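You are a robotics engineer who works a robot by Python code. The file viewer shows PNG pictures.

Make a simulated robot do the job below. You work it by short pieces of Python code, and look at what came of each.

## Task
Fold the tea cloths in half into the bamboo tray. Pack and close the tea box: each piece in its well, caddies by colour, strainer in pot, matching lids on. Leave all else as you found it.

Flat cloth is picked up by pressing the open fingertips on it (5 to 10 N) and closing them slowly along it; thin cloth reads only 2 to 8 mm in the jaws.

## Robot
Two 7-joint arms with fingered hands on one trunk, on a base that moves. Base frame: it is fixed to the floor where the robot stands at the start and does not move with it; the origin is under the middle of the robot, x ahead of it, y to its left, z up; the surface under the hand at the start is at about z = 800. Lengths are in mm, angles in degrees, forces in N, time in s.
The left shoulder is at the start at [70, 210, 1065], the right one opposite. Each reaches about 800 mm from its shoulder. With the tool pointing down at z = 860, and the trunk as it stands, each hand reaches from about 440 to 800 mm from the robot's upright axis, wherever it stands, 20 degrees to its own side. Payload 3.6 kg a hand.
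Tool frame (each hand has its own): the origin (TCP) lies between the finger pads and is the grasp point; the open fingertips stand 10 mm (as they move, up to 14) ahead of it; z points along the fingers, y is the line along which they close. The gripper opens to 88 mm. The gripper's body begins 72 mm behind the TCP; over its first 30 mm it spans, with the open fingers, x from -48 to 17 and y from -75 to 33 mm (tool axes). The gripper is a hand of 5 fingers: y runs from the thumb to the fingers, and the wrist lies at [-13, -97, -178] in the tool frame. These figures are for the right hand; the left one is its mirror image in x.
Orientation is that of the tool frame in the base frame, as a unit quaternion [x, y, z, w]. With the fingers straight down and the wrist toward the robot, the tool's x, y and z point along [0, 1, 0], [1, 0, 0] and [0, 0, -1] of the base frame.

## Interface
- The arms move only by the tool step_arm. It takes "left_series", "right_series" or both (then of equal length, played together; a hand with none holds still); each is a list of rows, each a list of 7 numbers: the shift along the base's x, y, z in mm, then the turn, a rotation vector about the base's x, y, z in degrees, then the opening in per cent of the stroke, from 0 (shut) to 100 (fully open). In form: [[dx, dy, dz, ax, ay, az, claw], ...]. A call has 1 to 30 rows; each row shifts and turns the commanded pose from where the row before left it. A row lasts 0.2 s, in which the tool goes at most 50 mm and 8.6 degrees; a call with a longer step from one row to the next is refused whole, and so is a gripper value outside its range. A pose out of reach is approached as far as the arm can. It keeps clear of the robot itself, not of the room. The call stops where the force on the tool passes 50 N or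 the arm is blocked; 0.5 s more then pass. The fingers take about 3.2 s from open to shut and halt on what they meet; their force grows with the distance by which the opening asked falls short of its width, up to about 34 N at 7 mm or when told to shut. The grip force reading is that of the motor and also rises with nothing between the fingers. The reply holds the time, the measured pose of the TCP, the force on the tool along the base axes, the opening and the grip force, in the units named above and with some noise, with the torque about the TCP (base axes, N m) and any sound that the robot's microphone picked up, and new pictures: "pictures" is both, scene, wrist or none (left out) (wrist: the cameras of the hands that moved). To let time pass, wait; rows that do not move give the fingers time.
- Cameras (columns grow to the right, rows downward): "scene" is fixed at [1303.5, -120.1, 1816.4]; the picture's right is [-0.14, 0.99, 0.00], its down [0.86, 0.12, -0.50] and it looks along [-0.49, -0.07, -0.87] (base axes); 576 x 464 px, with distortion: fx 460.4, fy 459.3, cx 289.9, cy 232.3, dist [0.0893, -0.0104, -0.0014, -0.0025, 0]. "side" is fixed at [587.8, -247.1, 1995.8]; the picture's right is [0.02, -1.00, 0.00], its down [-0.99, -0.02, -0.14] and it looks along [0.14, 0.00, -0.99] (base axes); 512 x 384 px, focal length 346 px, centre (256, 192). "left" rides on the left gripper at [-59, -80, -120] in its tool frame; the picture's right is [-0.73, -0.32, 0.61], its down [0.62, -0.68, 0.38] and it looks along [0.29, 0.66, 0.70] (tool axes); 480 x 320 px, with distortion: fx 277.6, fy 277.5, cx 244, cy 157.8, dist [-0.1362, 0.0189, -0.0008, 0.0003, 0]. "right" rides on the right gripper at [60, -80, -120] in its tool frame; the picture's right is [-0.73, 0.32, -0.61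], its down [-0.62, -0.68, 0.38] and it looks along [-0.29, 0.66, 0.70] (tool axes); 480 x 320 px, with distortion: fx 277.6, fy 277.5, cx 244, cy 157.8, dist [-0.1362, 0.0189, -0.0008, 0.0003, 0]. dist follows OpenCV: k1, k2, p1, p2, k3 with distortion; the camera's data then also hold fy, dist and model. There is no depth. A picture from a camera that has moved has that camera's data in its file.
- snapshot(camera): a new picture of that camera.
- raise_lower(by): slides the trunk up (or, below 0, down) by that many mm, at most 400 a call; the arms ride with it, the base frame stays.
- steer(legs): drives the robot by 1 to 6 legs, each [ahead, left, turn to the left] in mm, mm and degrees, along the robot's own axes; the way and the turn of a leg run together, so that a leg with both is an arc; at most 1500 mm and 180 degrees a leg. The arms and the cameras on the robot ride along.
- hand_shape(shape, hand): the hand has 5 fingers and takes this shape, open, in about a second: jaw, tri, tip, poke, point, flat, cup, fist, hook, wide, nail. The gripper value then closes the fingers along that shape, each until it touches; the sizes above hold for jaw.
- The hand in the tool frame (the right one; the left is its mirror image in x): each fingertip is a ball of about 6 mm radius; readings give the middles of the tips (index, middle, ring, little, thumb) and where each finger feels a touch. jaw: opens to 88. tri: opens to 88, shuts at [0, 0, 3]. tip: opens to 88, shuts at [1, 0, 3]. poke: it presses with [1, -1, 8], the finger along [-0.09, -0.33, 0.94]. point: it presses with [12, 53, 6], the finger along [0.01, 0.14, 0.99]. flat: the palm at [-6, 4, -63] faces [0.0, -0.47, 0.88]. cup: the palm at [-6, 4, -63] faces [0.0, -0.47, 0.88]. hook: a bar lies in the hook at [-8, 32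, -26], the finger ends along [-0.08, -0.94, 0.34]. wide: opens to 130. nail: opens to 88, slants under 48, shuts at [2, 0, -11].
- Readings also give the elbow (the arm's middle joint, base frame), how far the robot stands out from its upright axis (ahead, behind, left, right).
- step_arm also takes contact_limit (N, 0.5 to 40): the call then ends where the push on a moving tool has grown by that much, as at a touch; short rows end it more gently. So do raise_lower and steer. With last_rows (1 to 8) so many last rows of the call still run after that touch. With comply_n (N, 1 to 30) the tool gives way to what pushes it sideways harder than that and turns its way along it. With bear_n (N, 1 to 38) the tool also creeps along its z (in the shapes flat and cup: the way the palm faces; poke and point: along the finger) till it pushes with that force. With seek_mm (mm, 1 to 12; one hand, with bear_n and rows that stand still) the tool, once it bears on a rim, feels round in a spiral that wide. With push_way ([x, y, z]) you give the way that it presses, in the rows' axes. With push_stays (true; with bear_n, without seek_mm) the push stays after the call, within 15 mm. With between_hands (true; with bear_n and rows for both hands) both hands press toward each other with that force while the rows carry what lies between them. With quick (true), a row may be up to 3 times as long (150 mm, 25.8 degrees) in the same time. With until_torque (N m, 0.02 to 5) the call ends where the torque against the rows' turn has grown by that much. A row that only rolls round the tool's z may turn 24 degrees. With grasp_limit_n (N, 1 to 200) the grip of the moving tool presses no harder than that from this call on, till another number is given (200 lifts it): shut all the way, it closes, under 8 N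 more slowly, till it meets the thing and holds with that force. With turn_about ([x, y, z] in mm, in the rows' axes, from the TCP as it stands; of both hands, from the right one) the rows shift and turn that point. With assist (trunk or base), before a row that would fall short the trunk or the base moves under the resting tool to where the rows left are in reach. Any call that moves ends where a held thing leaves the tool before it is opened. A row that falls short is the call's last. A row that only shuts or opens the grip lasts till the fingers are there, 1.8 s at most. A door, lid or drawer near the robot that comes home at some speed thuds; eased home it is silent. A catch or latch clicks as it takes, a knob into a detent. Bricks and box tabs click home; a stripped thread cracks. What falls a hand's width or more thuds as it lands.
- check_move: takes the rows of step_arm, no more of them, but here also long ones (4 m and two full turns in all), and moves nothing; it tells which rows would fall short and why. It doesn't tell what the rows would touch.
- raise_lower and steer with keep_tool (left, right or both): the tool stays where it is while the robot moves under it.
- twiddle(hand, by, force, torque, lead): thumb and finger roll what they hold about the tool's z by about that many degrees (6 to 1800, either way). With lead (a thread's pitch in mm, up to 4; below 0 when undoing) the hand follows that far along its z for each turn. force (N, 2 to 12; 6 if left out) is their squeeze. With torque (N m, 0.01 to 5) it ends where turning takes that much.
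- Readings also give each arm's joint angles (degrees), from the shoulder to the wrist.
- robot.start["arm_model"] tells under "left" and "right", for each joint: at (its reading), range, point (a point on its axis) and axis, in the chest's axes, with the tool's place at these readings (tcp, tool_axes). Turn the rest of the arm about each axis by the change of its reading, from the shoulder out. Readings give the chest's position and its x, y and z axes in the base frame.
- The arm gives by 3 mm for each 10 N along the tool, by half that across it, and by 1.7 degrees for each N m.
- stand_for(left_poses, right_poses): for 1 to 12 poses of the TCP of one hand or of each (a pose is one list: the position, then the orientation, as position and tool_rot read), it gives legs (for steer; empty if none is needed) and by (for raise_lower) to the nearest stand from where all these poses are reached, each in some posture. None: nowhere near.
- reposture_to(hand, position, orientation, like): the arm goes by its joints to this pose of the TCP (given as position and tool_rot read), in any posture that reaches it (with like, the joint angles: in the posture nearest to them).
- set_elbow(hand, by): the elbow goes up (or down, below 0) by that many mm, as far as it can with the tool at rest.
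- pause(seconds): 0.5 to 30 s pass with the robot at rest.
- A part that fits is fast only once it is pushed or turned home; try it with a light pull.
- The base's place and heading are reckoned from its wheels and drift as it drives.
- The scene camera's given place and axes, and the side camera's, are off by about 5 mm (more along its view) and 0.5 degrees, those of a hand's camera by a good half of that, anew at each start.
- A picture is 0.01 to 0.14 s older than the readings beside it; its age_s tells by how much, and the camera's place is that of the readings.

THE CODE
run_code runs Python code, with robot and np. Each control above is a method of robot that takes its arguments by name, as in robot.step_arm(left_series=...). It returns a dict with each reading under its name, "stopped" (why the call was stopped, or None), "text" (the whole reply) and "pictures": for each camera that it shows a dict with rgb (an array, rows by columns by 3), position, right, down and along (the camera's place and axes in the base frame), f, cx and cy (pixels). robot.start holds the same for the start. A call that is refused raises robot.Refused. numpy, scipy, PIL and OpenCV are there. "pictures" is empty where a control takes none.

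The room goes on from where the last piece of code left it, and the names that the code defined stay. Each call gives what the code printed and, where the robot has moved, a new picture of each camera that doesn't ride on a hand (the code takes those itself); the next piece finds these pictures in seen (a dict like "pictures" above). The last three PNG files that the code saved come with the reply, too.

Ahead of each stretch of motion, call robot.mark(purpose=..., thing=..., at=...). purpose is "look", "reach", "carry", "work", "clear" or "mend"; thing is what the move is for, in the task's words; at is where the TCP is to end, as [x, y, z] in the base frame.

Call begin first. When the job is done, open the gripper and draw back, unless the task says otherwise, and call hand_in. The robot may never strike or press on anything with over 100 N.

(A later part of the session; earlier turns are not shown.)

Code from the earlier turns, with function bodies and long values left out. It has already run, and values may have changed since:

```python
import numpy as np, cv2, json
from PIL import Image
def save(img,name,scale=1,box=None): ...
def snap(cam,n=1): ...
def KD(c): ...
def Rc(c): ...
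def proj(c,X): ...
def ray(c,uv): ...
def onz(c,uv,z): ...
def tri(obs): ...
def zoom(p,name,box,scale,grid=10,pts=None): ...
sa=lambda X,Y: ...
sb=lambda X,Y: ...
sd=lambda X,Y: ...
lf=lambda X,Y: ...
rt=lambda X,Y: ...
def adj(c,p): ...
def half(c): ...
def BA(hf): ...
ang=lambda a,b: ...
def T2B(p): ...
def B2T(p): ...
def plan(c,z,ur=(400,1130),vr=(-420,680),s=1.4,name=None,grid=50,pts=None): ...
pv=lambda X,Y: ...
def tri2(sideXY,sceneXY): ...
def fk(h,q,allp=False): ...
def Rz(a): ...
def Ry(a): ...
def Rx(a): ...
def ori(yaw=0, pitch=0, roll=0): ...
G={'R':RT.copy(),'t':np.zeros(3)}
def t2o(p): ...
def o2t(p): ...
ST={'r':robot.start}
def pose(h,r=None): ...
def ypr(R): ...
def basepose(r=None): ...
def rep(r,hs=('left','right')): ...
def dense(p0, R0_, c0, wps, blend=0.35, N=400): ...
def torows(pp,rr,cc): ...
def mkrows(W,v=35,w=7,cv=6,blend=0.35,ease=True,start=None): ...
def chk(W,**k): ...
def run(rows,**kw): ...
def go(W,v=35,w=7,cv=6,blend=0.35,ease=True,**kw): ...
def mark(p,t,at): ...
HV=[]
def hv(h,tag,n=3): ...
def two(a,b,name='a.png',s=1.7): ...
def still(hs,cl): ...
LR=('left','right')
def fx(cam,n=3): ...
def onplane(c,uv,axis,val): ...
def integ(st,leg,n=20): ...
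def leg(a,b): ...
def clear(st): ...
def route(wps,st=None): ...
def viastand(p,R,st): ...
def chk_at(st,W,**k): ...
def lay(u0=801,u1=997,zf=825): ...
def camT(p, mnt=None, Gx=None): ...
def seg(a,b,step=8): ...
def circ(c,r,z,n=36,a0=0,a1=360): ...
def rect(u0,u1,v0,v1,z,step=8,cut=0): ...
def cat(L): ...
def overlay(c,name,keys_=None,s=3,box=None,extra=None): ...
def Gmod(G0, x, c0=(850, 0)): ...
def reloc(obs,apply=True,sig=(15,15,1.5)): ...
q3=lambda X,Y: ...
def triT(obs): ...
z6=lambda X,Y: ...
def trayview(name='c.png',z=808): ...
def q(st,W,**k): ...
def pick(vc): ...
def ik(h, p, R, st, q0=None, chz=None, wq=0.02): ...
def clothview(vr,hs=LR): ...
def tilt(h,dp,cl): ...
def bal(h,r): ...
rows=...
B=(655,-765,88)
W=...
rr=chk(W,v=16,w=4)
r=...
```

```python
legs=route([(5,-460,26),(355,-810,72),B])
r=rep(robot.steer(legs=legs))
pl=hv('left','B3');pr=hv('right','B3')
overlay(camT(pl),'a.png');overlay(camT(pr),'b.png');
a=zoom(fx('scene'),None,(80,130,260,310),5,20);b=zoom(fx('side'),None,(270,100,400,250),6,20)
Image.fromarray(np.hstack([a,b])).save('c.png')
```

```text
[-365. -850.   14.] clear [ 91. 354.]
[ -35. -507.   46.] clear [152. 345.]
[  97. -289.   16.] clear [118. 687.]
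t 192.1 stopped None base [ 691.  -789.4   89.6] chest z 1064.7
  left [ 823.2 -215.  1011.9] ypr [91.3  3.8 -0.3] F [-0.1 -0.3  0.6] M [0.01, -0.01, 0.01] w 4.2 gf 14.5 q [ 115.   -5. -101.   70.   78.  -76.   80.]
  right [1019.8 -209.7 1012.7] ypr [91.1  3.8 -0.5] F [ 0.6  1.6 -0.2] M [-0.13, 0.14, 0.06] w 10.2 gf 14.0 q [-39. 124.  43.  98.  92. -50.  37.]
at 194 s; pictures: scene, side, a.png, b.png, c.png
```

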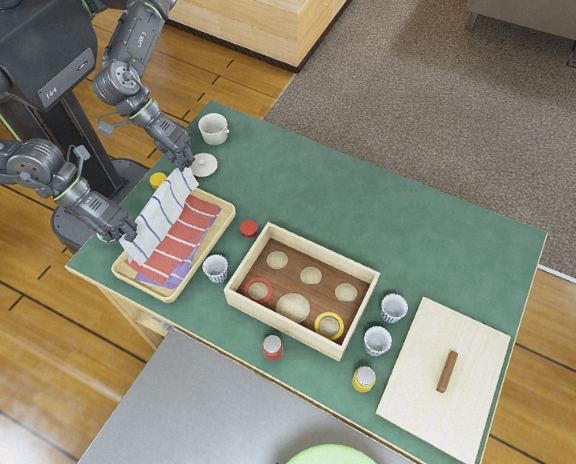

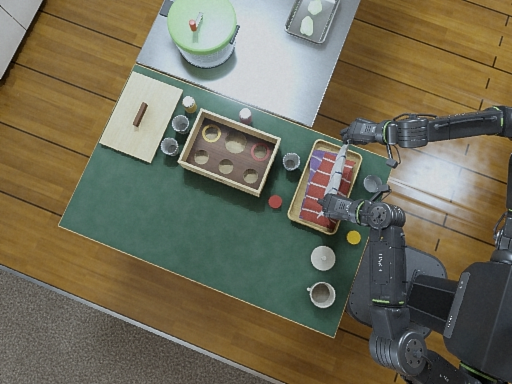

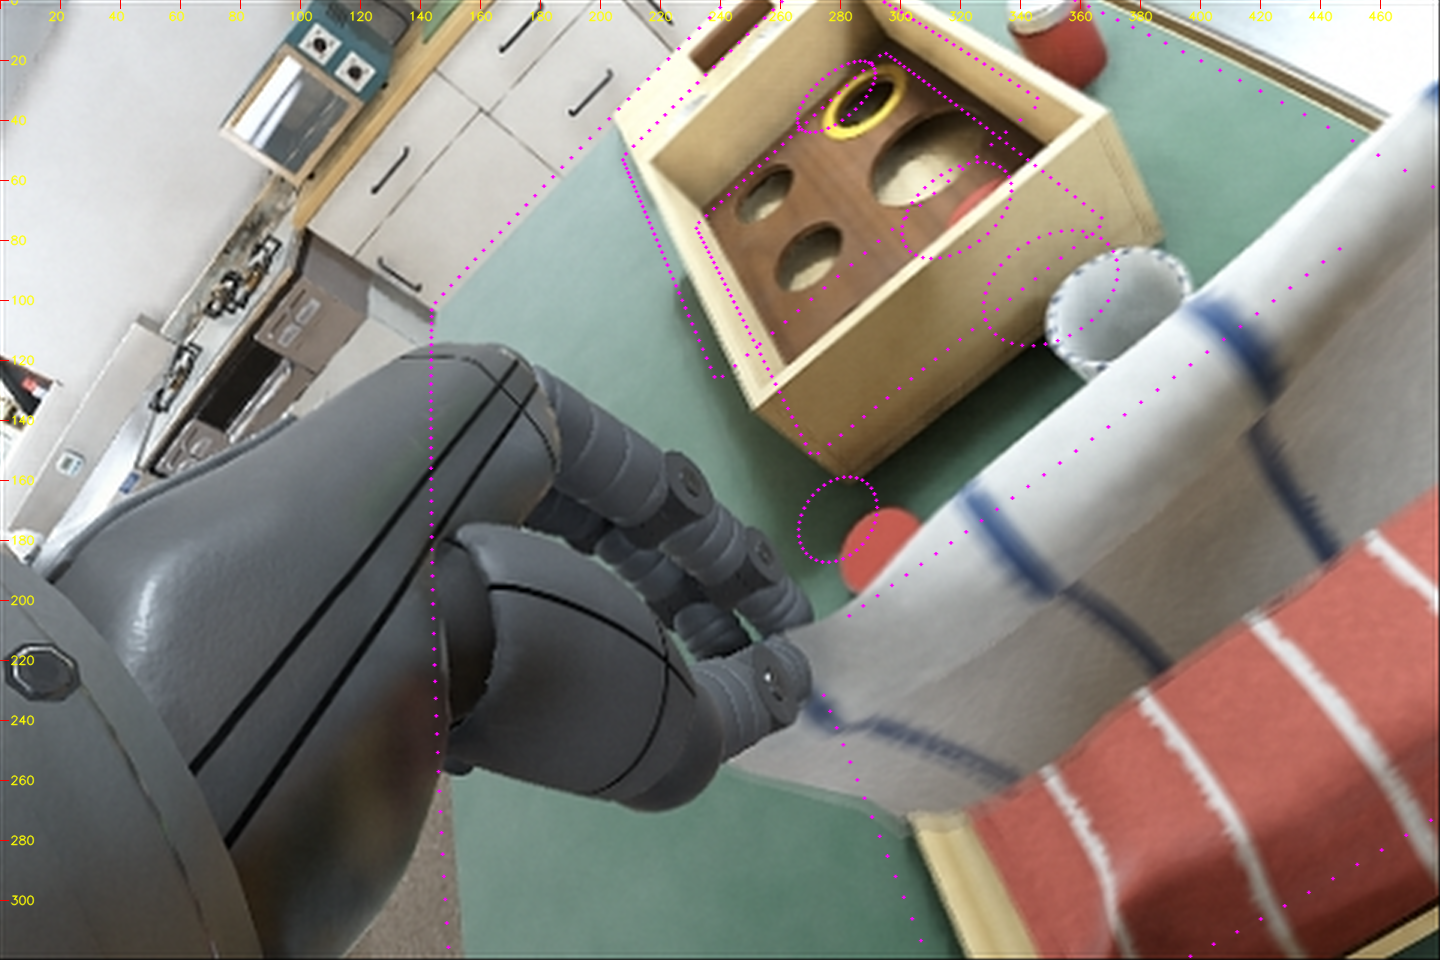

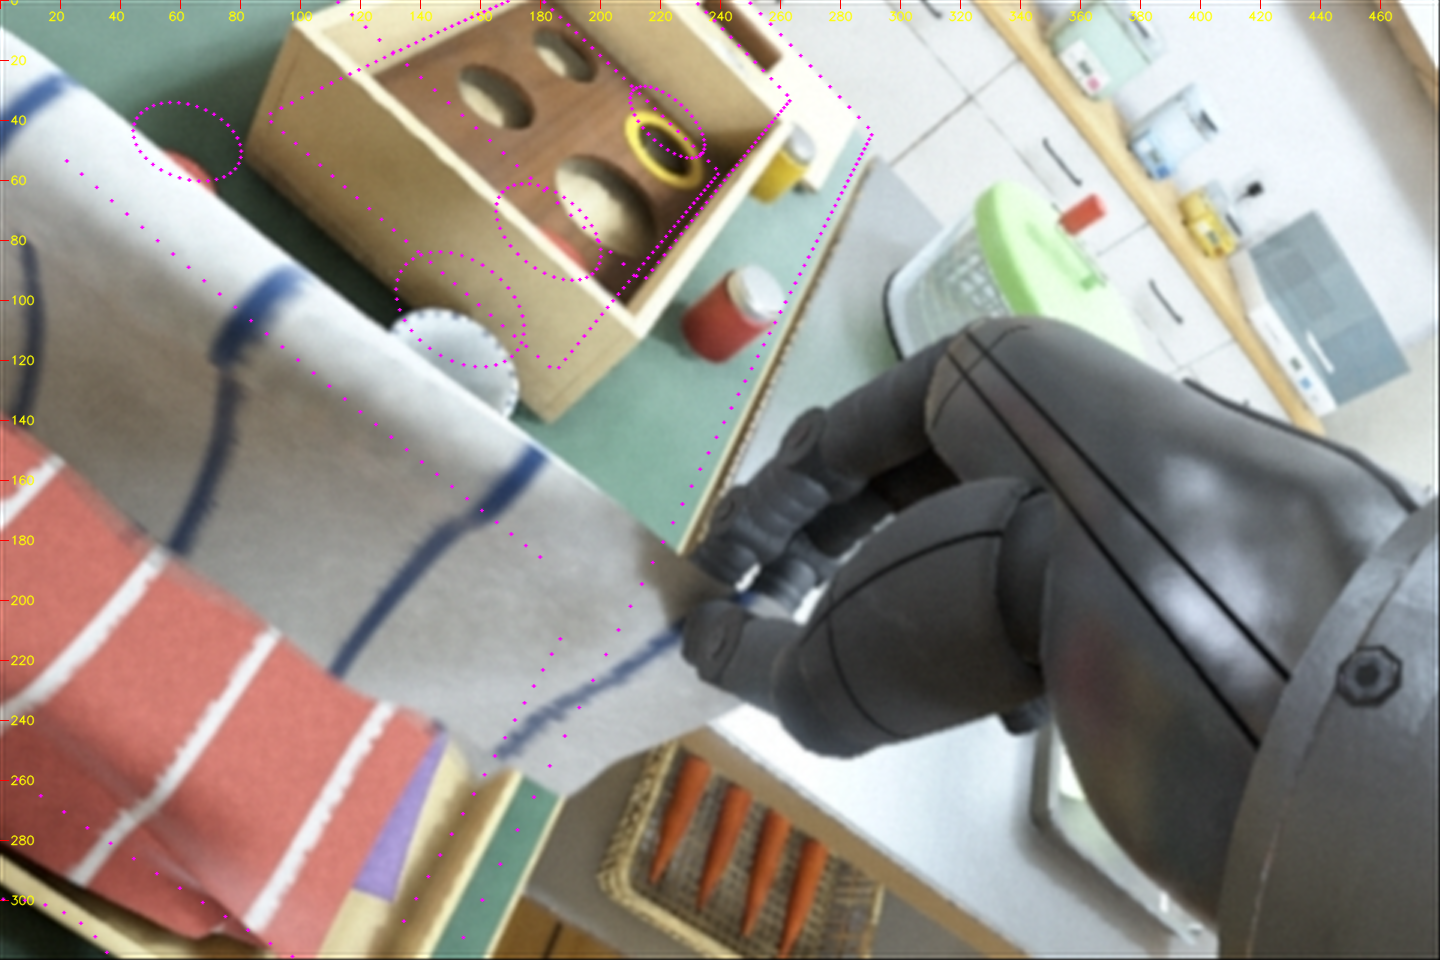

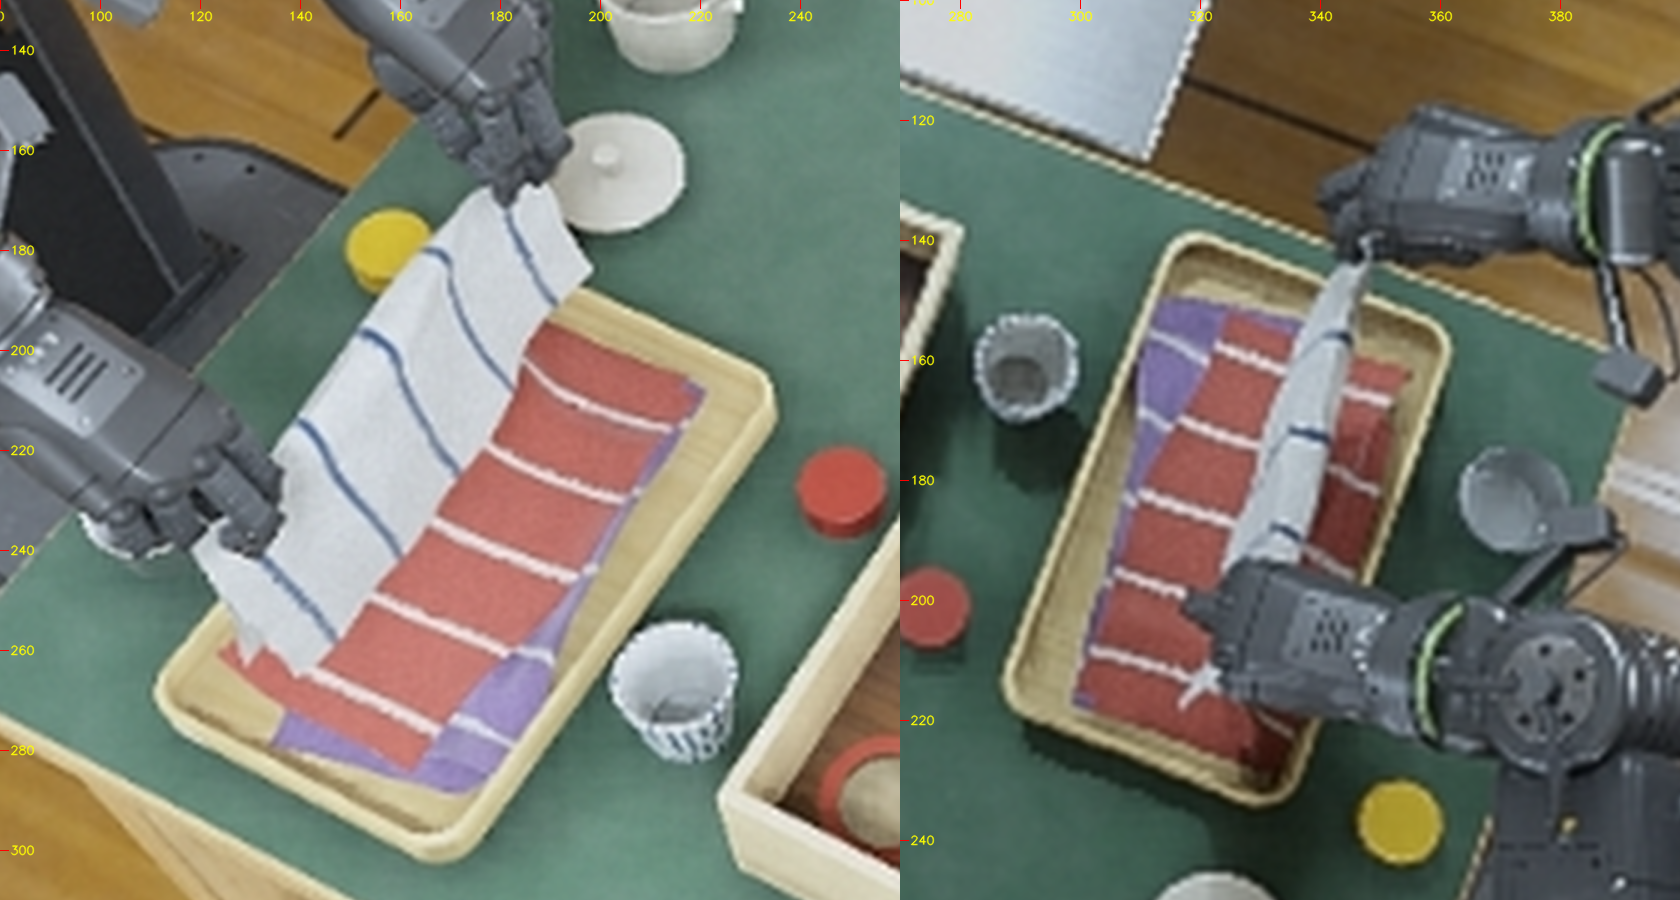

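```python
reloc([(pl,'BNR',q3(753,408)),(pl,'BFR',q3(1110,109)),(pl,'BNL',q3(644,159)),(pl,'bNR',q3(849,479)),(pl,'bFR',q3(1164,240)),
 (pr,'BNR',q3(295,18)),(pr,'BFR',q3(642,339)),(pr,'BFL',q3(787,123)),(pr,'bNR',q3(244,150)),(pr,'bFR',q3(552,425))],sig=(30,30,2))
rep(ST['r'])
mark('carry','white tea cloth',(898,-138,829))
W={h:[((u,-235,985),ori(90,1),0),((u,-248,950),ori(90,0),0),((u,-236,925),None,0),((u,-138,829),ori(90,-4),0)] for h,u in(('left',800),('right',996.5))}
rr=chk(W,v=14,blend=0.45)
if 'every row is in reach' in rr['text']:
    r=go(W,v=14,blend=0.45)
    two(hv('left','lay',1),hv('right','lay',1),'b.png')
    zoom(fx('scene'),'c.png',(80,130,260,310),6,20);
```

```text
drift [-13.12  30.65   0.33] res [ 0.  -2.  -1.  -0.8 -0.4 -0.   0.3  0.3  0.3 -2.  -0.7  0.9 -1.5 -1.3
  2.4  1.4 -0.6  2.1 -1.7 -0.9]
t 192.1 stopped None base [ 682.5 -759.7   89.9] chest z 1064.7
  left [ 811.3 -184.5 1011.9] ypr [91.7  3.8 -0.3] F [-0.1 -0.3  0.6] M [0.01, -0.01, 0.01] w 4.2 gf 14.5 q [ 115.   -5. -101.   70.   78.  -76.   80.]
  right [1007.9 -178.1 1012.7] ypr [91.4  3.8 -0.5] F [ 0.6  1.6 -0.2] M [-0.13, 0.14, 0.06] w 10.2 gf 14.0 q [-39. 124.  43.  98.  92. -50.  37.]
21 rows: every row is in reach
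left fingertips at the last pose, as now bent (base frame): [[709.0, -428.0, 824.0], [696.0, -423.0, 826.0], [681.0, -425.0, 883.0], [672.0, -421.0, 888.0], [700.0, -436.0, 828.0]]
right fingertips at the last pose, as now bent (base frame): [[881.0, -491.0, 825.0], [895.0, -495.0, 826.0], [904.0, -509.0, 883.0], [913.0, -514.0, 887.0], [882.0, -504.0, 828.0]]
t 198.2 stopped None base [ 682.7 -759.6   89.9] chest z 1065.3
  left [ 801.8 -136.8  828.3] ypr [90.  -3.9  0.1] F [ 0.3 -0.3  0. ] M [0.04, -0.01, 0.02] w 4.2 gf 14.0 q [ 88.  -8. -97.  52.  61. -69.  69.]
  right [ 998.5 -136.8  827.8] ypr [90.1 -4.2  0.2] F [-0.4 -0.8  0.3] M [0.07, -0.08, -0.02] w 10.2 gf 14.5 q [-65. 135.  40.  84.  88. -34.  43.]
  * left joints allow a turn about the tool's z of [70.0, -20.0]
  * right joints allow a turn about the tool's z of [40.0, -10.0]
at 198 s; pictures: scene, side, b.png, c.png
```

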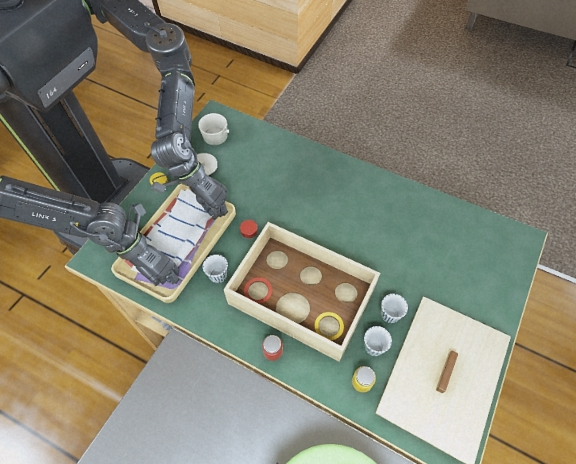

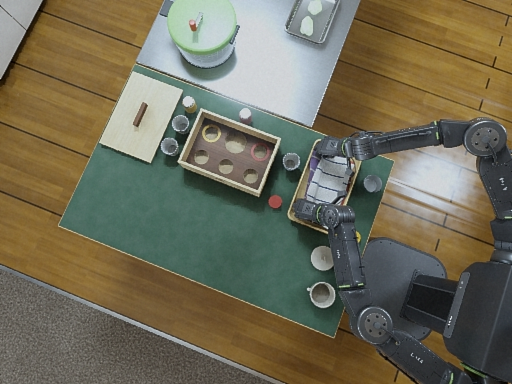

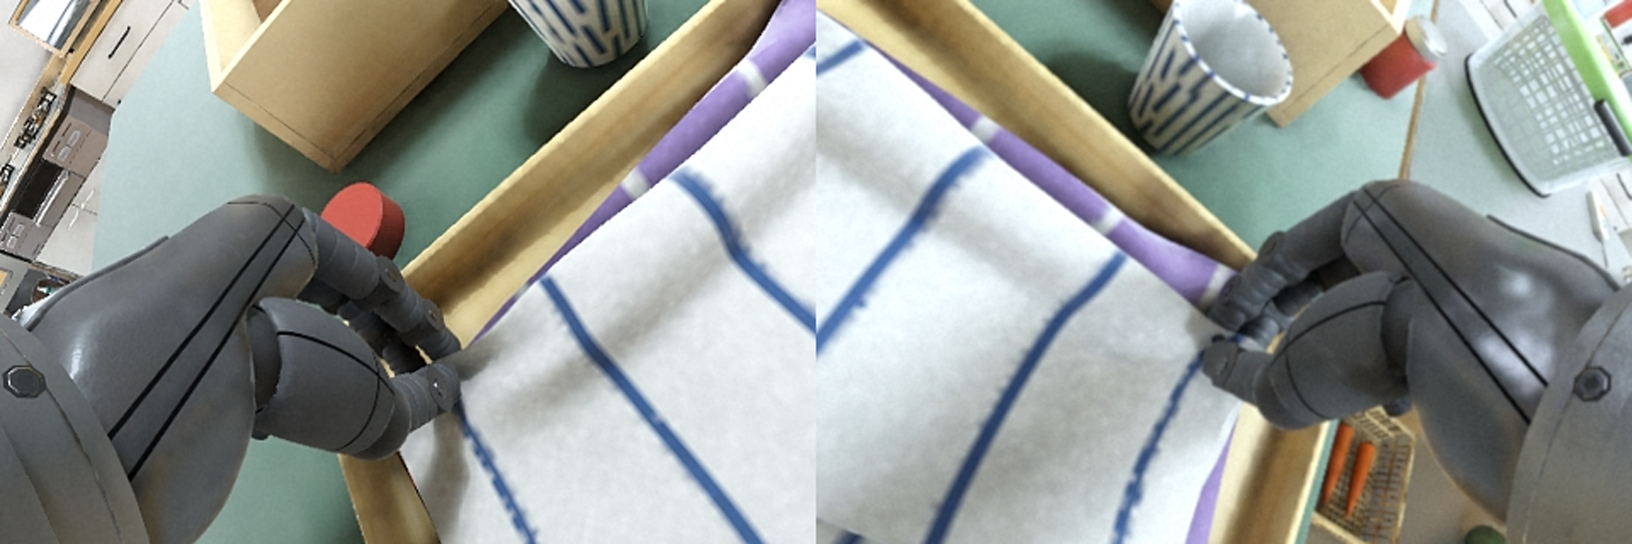

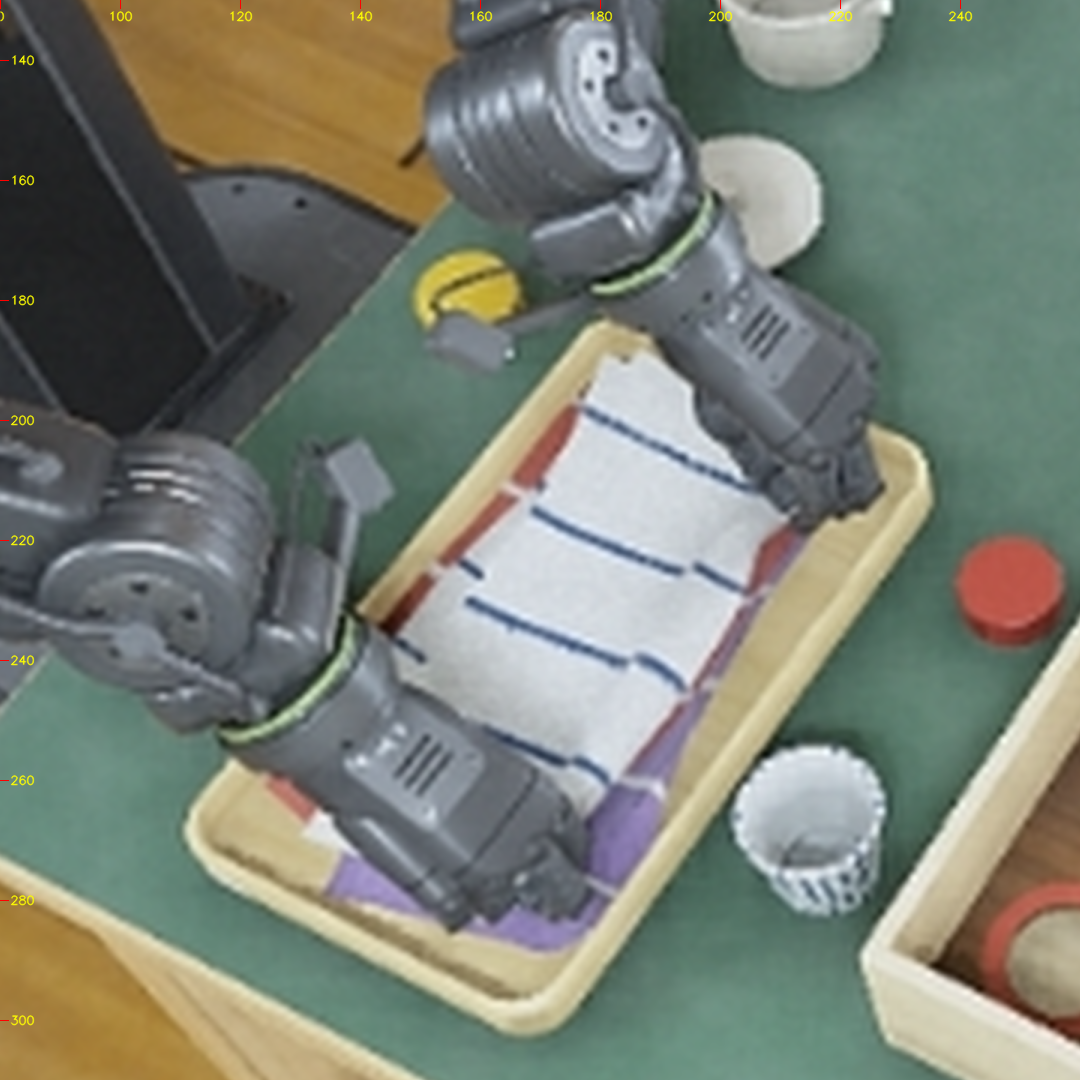

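```python
mark('clear','white tea cloth',(898,-140,865))
dv=G['R']@np.array([0,0.6,1.2])
r=run({h:[[*map(float,dv),0,0,0,24]]*5 for h in LR})
r=go({h:[((u,-136,865),ori(90,-1),28)] for h,u in(('left',801),('right',998))},v=8)
pl=hv('left','lay',2);pr=hv('right','lay',2);two(pl,pr,'b.png')
zoom(fx('scene'),'c.png',(80,130,260,310),6,20);
```

```text
t 199.5 stopped None base [ 682.7 -759.6   89.9] chest z 1065.3
  left [ 802.5 -133.7  834.1] ypr [90.  -3.8  0.1] F [-0.2  0.   0.4] M [-0.04, -0.01, 0.0] w 21.1 gf 0.1 q [ 88.  -9. -97.  51.  62. -69.  68.]
  right [ 998.3 -134.1  834.1] ypr [90.  -4.1  0.1] F [-0.8  0.2 -0.7] M [-0.02, -0.08, -0.04] w 21.4 gf 0.0 q [-65. 135.  41.  84.  89. -35.  42.]
  * left joints allow a turn about the tool's z of [70.0, -20.0]
  * right joints allow a turn about the tool's z of [40.0, -10.0]
t 201.3 stopped None base [ 682.7 -759.6   89.9] chest z 1065.3
  left [ 800.3 -136.   865.6] ypr [89.9 -1.4 -0. ] F [ 0.6 -0.4  0. ] M [0.09, 0.05, 0.04] w 23.1 gf 0.1 q [ 91.  -6. -96.  57.  60. -71.  70.]
  right [ 998.4 -136.1  865.1] ypr [90.2 -1.1  0. ] F [-0.2  0.2 -1.3] M [0.04, -0.01, -0.02] w 23.8 gf 0.2 q [-60. 133.  40.  88.  86. -36.  45.]
  * left joints allow a turn about the tool's z of [80.0, -30.0]
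  * right joints allow a turn about the tool's z of [60.0, -20.0]
at 201 s; pictures: scene, side, b.png, c.png
```

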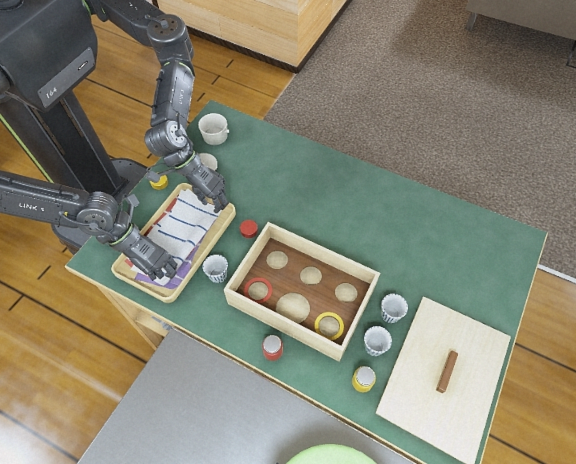

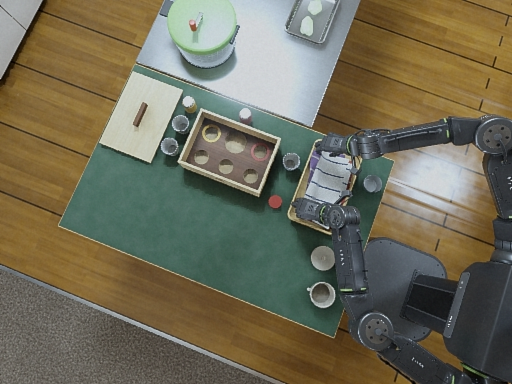

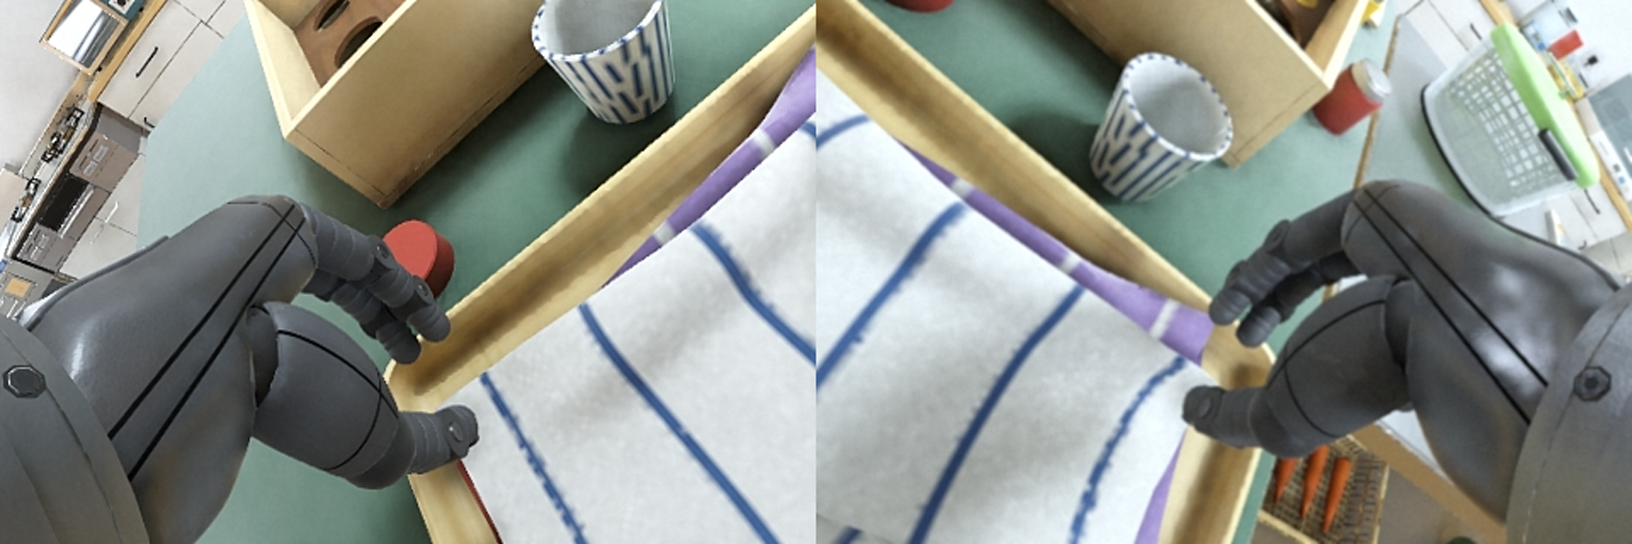

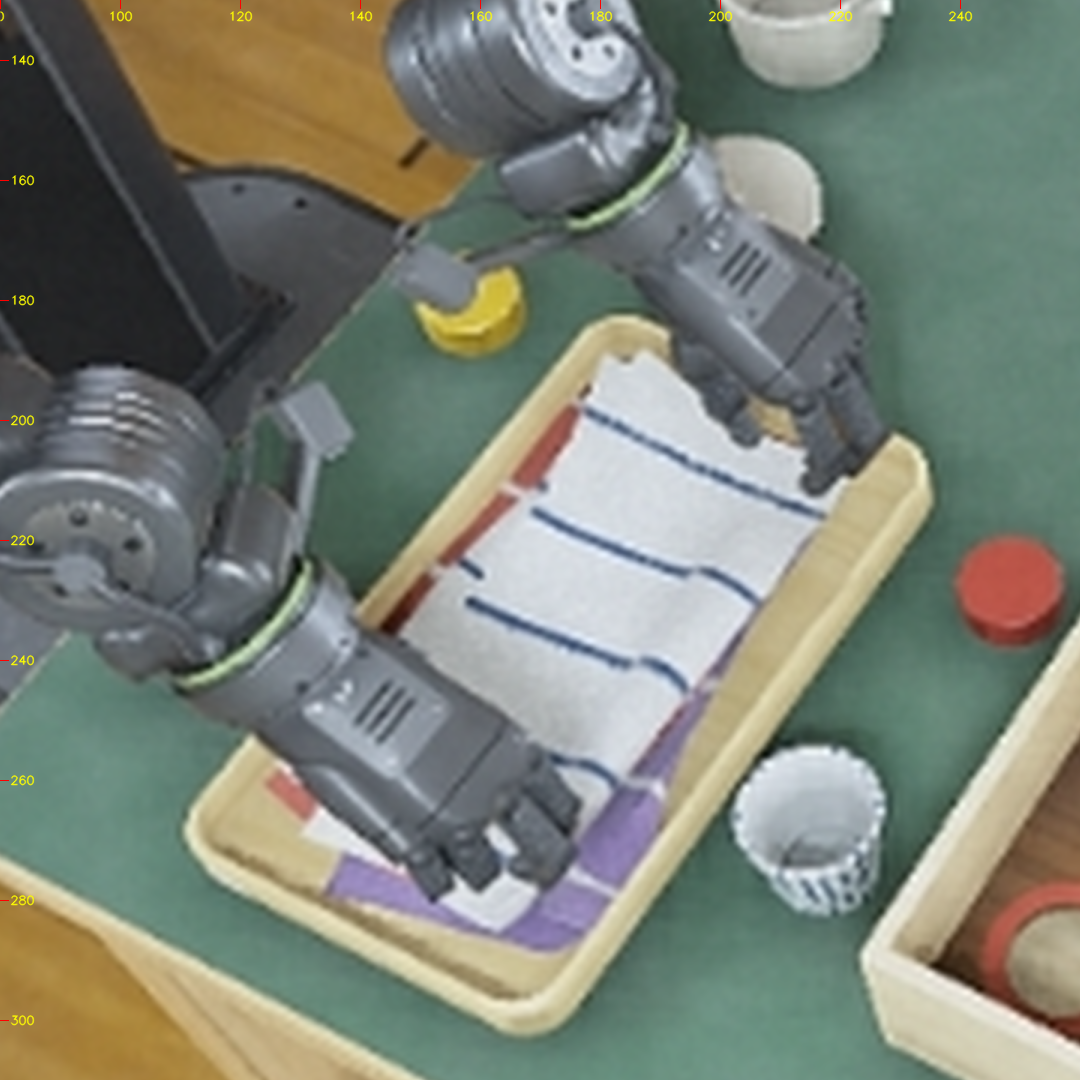

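```python
def crops(T,name,half=45,n=8,tile=330,sel=None,extra=None):
    L=[]
    for i,p in enumerate(HV):
        if sel is not None and i not in sel: continue
        c=camT(p);X=T2B(T);d=X-c['position'];dep=d@c['along']
        if dep/np.linalg.norm(d)<0.65: continue
        uv=proj(c,X)[0]
        if not(10<uv[0]<470 and 10<uv[1]<310): continue
        # skip what the hand hides
        x=uv[0] if p['hand']=='left' else 480-uv[0]
        if x<200 and uv[1]>115: continue
        L.append((dep,i,uv,c))
    L.sort(key=lambda t:t[0]);ims=[]
    for dep,i,uv,c in L[:n]:
        hp=half*277/dep;a=zoom(c,None,(uv[0]-hp,uv[1]-hp,uv[0]+hp,uv[1]+hp),tile/(2*hp)+1e-6,0,None if extra is None else proj(c,T2B(extra)))
        a=cv2.resize(a,(tile,tile));cv2.putText(a,'%d %s %s %d'%(i,c['hand'][0],c['tag'],dep),(3,14),0,0.5,(255,255,0),1);ims.append(a)
    while len(ims)%5: ims.append(np.zeros((tile,tile,3),np.uint8))
    im=np.vstack([np.hstack(ims[k:k+5]) for k in range(0,len(ims),5)])
    if name: Image.fromarray(im).save(name)
    return im
crops((1030,166.7,835),'a.png',n=15);crops((997,365.5,835),'b.png',n=15)
Image.fromarray(np.vstack([crops((964,-326,825),None,60,n=5),crops((559,-288,830),None,70,n=5),crops((669,-259,810),None,60,n=5)])).save('c.png')
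```

```text
Traceback (most recent call last):
  File "code60", line 23, in <module>
    Image.fromarray(np.vstack([crops((964,-326,825),None,60,n=5),crops((559,-288,830),None,70,n=5),crops((669,-259,810),None,60,n=5)])).save('c.png')
                                                                 ~~~~~^^^^^^^^^^^^^^^^^^^^^^^^^^^^
  File "code60", line 19, in crops
    im=np.vstack([np.hstack(ims[k:k+5]) for k in range(0,len(ims),5)])
ValueError: need at least one array to concatenate
at 201 s; pictures: a.png, b.png
```

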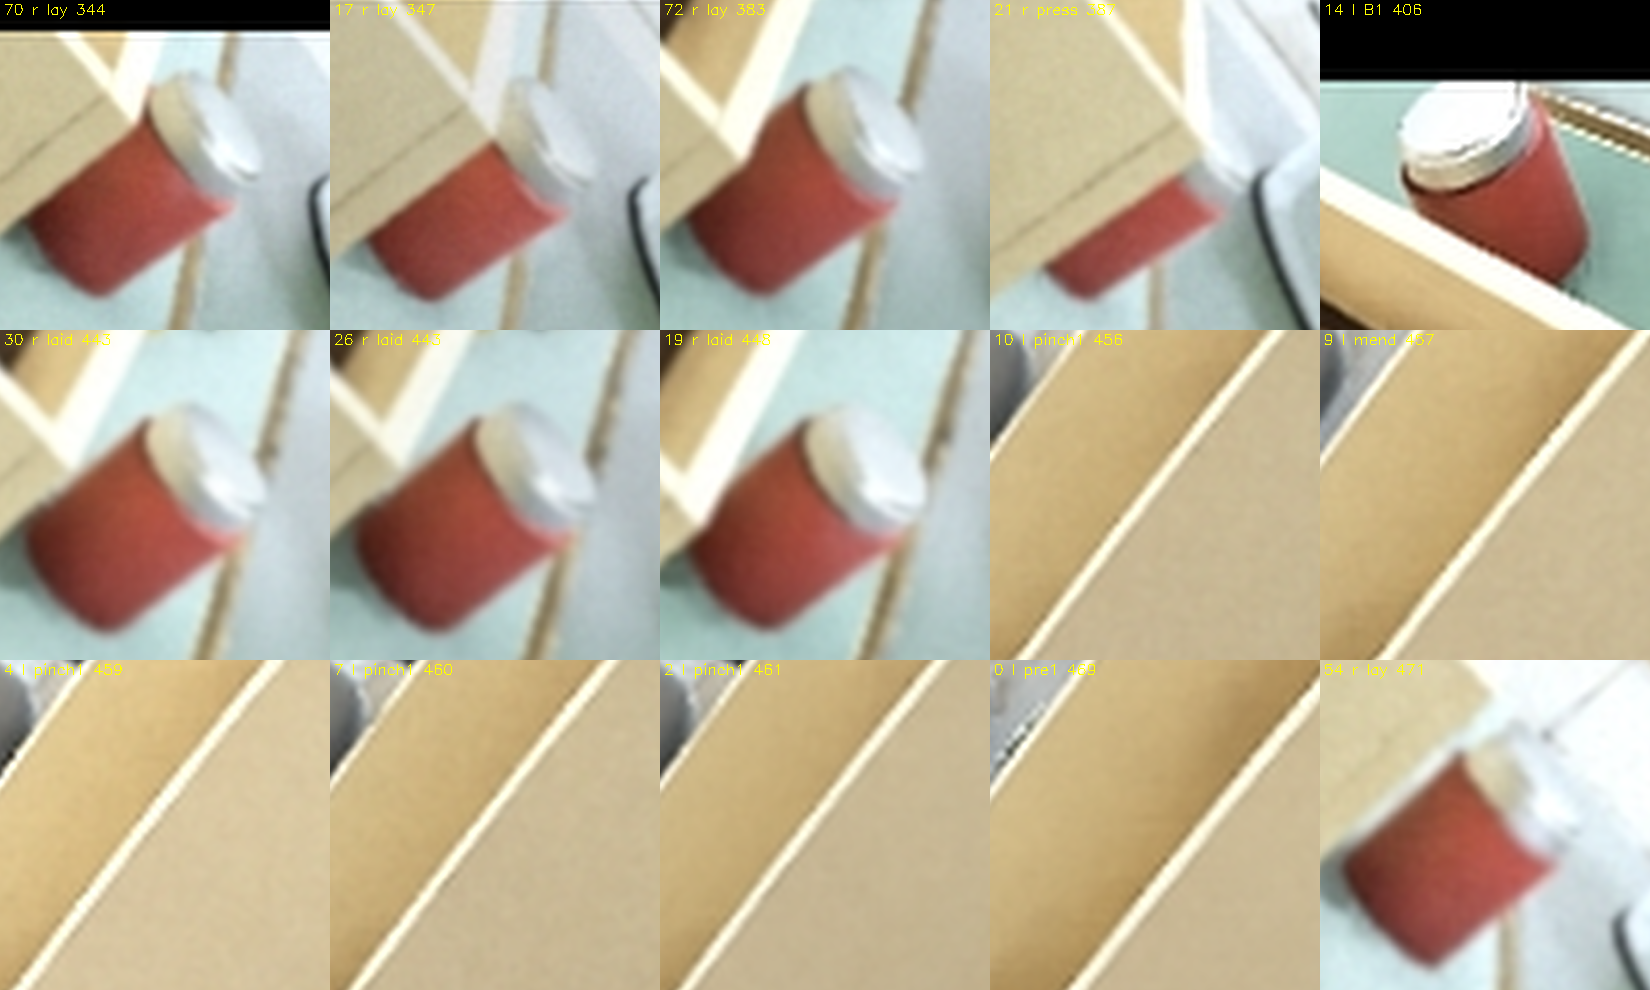

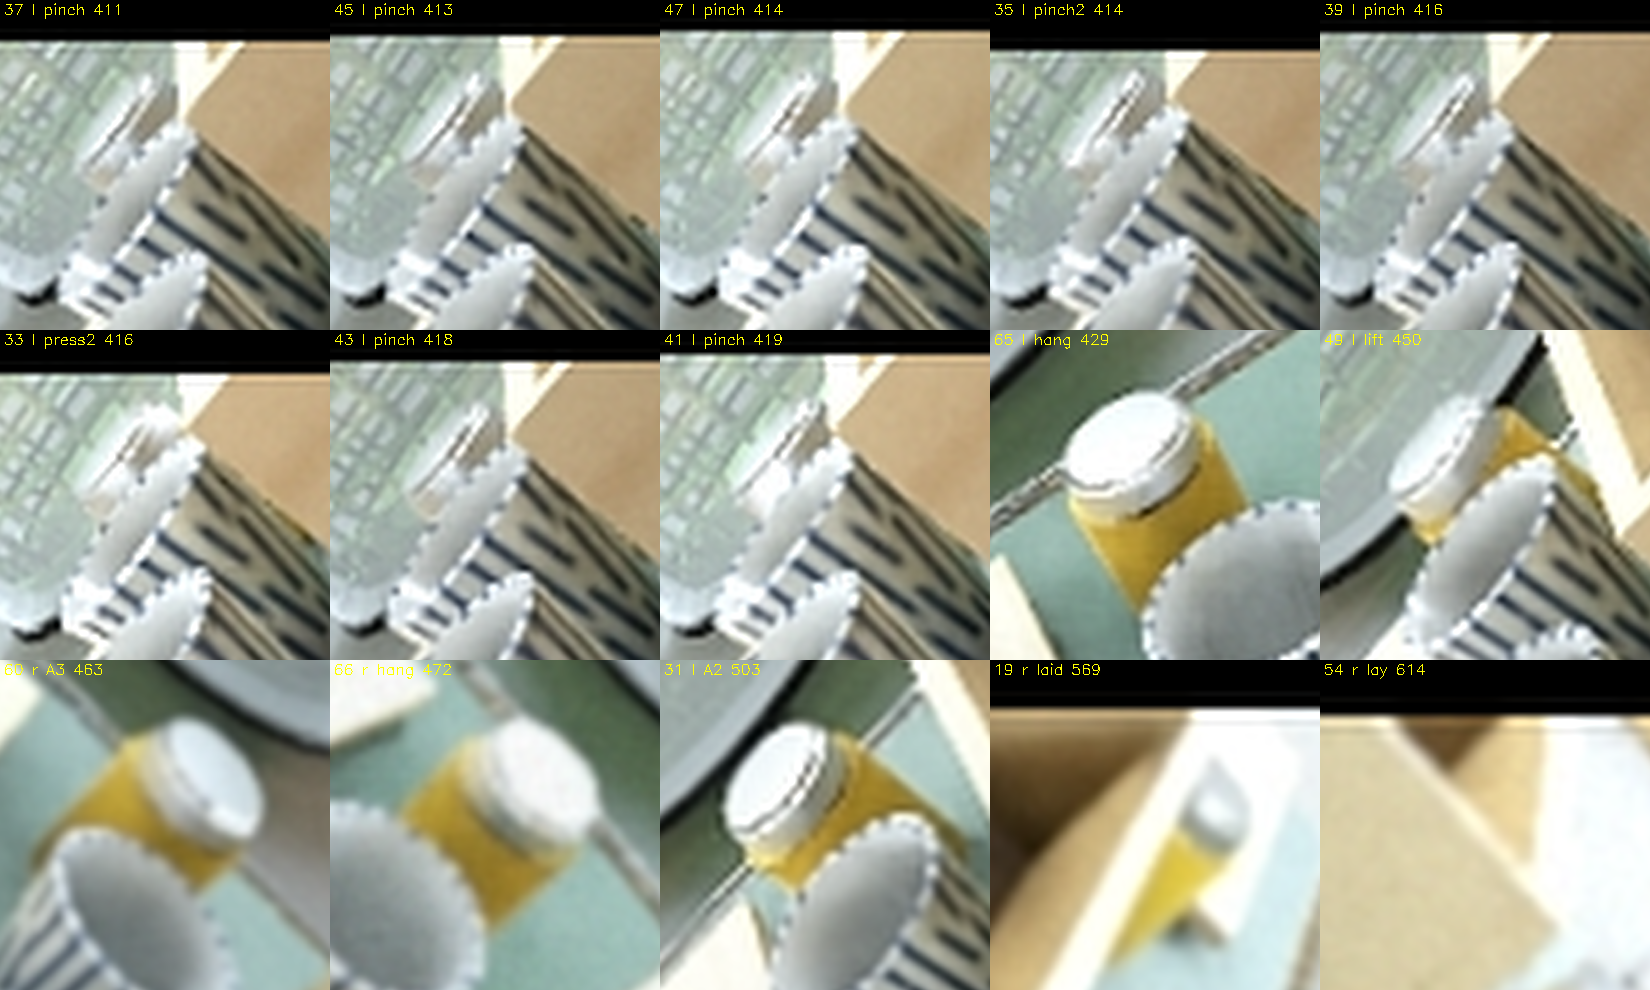

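```python
st=basepose()
def toT(pc,Rc_,st=None):
    st=basepose() if st is None else st
    return Rz(st[2])@(np.array(pc)+[6,-1.6,0])+[st[0],st[1],ST['r']['chest position'][2]],Rz(st[2])@Rc_
qa,e=ik('right',(995,-200,950),ori(95,0),st);print(qa.round(),e)
for like in([90,55,-95,110,60,-65,50],[100,50,-110,115,65,-60,70],[110,50,-120,120,65,-60,80]):
    qb,e=ik('right',(964,-326,925),ori(115,0),st,q0=like);print(qb.round(),e)
    qc,e=ik('right',(559,-288,870),ori(135,0),st,q0=qb);print('  pot',qc.round(),e)
    qc,e=ik('right',(964,-326,832),ori(115,0),st,q0=qb);print('  low',qc.round(),e)
    print('  path',[toT(*fk('right',qa+(qb-qa)*t))[0].round().tolist() for t in np.linspace(0,1,7)])
```

```text
[-43. 121.  41. 104.  87. -47.  38.] 0.0038270165793305457
[ 96.  86. -89. 130.  82. -61.  22.] 0.009336600197161317
  pot [ 88.  12. -91. 101.  60. -63.  52.] 0.010940518719745834
  low [ 86.  85. -97. 129.  66. -47.  27.] 0.005648886101813284
  path [[995.0, -200.0, 950.0], [1073.0, -240.0, 971.0], [1112.0, -282.0, 966.0], [1108.0, -309.0, 946.0], [1070.0, -319.0, 927.0], [1015.0, -321.0, 921.0], [964.0, -326.0, 925.0]]
[ 109.   86. -102.  130.   83.  -60.   22.] 0.012643096393155466
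  pot [ 94.  11. -98. 101.  63. -58.  55.] 0.010955377068477292
  low [  98.   85. -111.  129.   66.  -46.   27.] 0.005829778901243967
  path [[995.0, -200.0, 950.0], [1080.0, -243.0, 973.0], [1121.0, -287.0, 966.0], [1114.0, -313.0, 943.0], [1070.0, -320.0, 924.0], [1012.0, -320.0, 919.0], [964.0, -326.0, 925.0]]
[ 119.   86. -112.  130.   83.  -59.   22.] 0.014999761456383442
  pot [  98.   10. -102.  101.   65.  -54.   57.] 0.011164824479554716
  low [ 108.   85. -121.  129.   66.  -45.   28.] 0.006053740355040541
  path [[995.0, -200.0, 950.0], [1085.0, -245.0, 974.0], [1127.0, -291.0, 966.0], [1117.0, -316.0, 940.0], [1068.0, -320.0, 921.0], [1008.0, -319.0, 918.0], [964.0, -326.0, 925.0]]
at 201 s; pictures: none, as the robot has not moved
```

```python
mark('reach','strainer',(964,-326,835))
def rob(p,st=None):
    st=basepose() if st is None else st
    return Rz(st[2])@np.array([p[0],p[1],0.])+[st[0],st[1],p[2]]
W={'right':[((995,-160,915),None,45),((964,-326,925),ori(112,0),85)],'left':[((790,-150,925),None,28),(rob((440,330,965)),ori(90,0),28)]}
rr=chk(W,v=35,cv=8)
if 'every row is in reach' in rr['text']:
    r=go(W,v=35,cv=8)
    p=hv('right','strainer',4); overlay(camT(p),'a.png',['strainer','yellid'])
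    L=[plan(c,818,ur=(730,1070),vr=(-290,-80),s=2.6,grid=20) for c in(fx('scene',5),fx('side',5))]
    Image.fromarray(np.hstack(L)).save('c.png')
```

```text
18 rows: every row is in reach
left fingertips at the last pose, as now bent (base frame): [[230.0, -428.0, 961.0], [217.0, -423.0, 962.0], [195.0, -441.0, 1011.0], [186.0, -438.0, 1018.0], [210.0, -461.0, 963.0]]
right fingertips at the last pose, as now bent (base frame): [[777.0, -648.0, 922.0], [791.0, -647.0, 922.0], [805.0, -671.0, 972.0], [814.0, -672.0, 977.0], [784.0, -683.0, 923.0]]
t 206.1 stopped None base [ 682.7 -759.6   89.9] chest z 1064.1
  right [ 963.1 -325.2  924.6] ypr [ 1.118e+02  2.000e-01 -1.000e-01] F [ 0.   0.4 -0.3] M [-0.02, 0.04, 0.02] w 74.1 gf 0.0 q [-28.  99.  33. 131.  81. -55.  29.]
  left [ 352.9 -319.9  965.2] ypr [90.3 -0.   0. ] F [ 0.6 -0.1  0.2] M [0.05, 0.07, 0.03] w 23.1 gf 0.0 q [ 126.   87. -110.  128.   76.  -74.   44.]
  * left joints allow a turn about the tool's z of [100.0, -30.0]
  * right joints allow a turn about the tool's z of [100.0, -110.0]
at 206 s; pictures: scene, side, a.png, c.png
```

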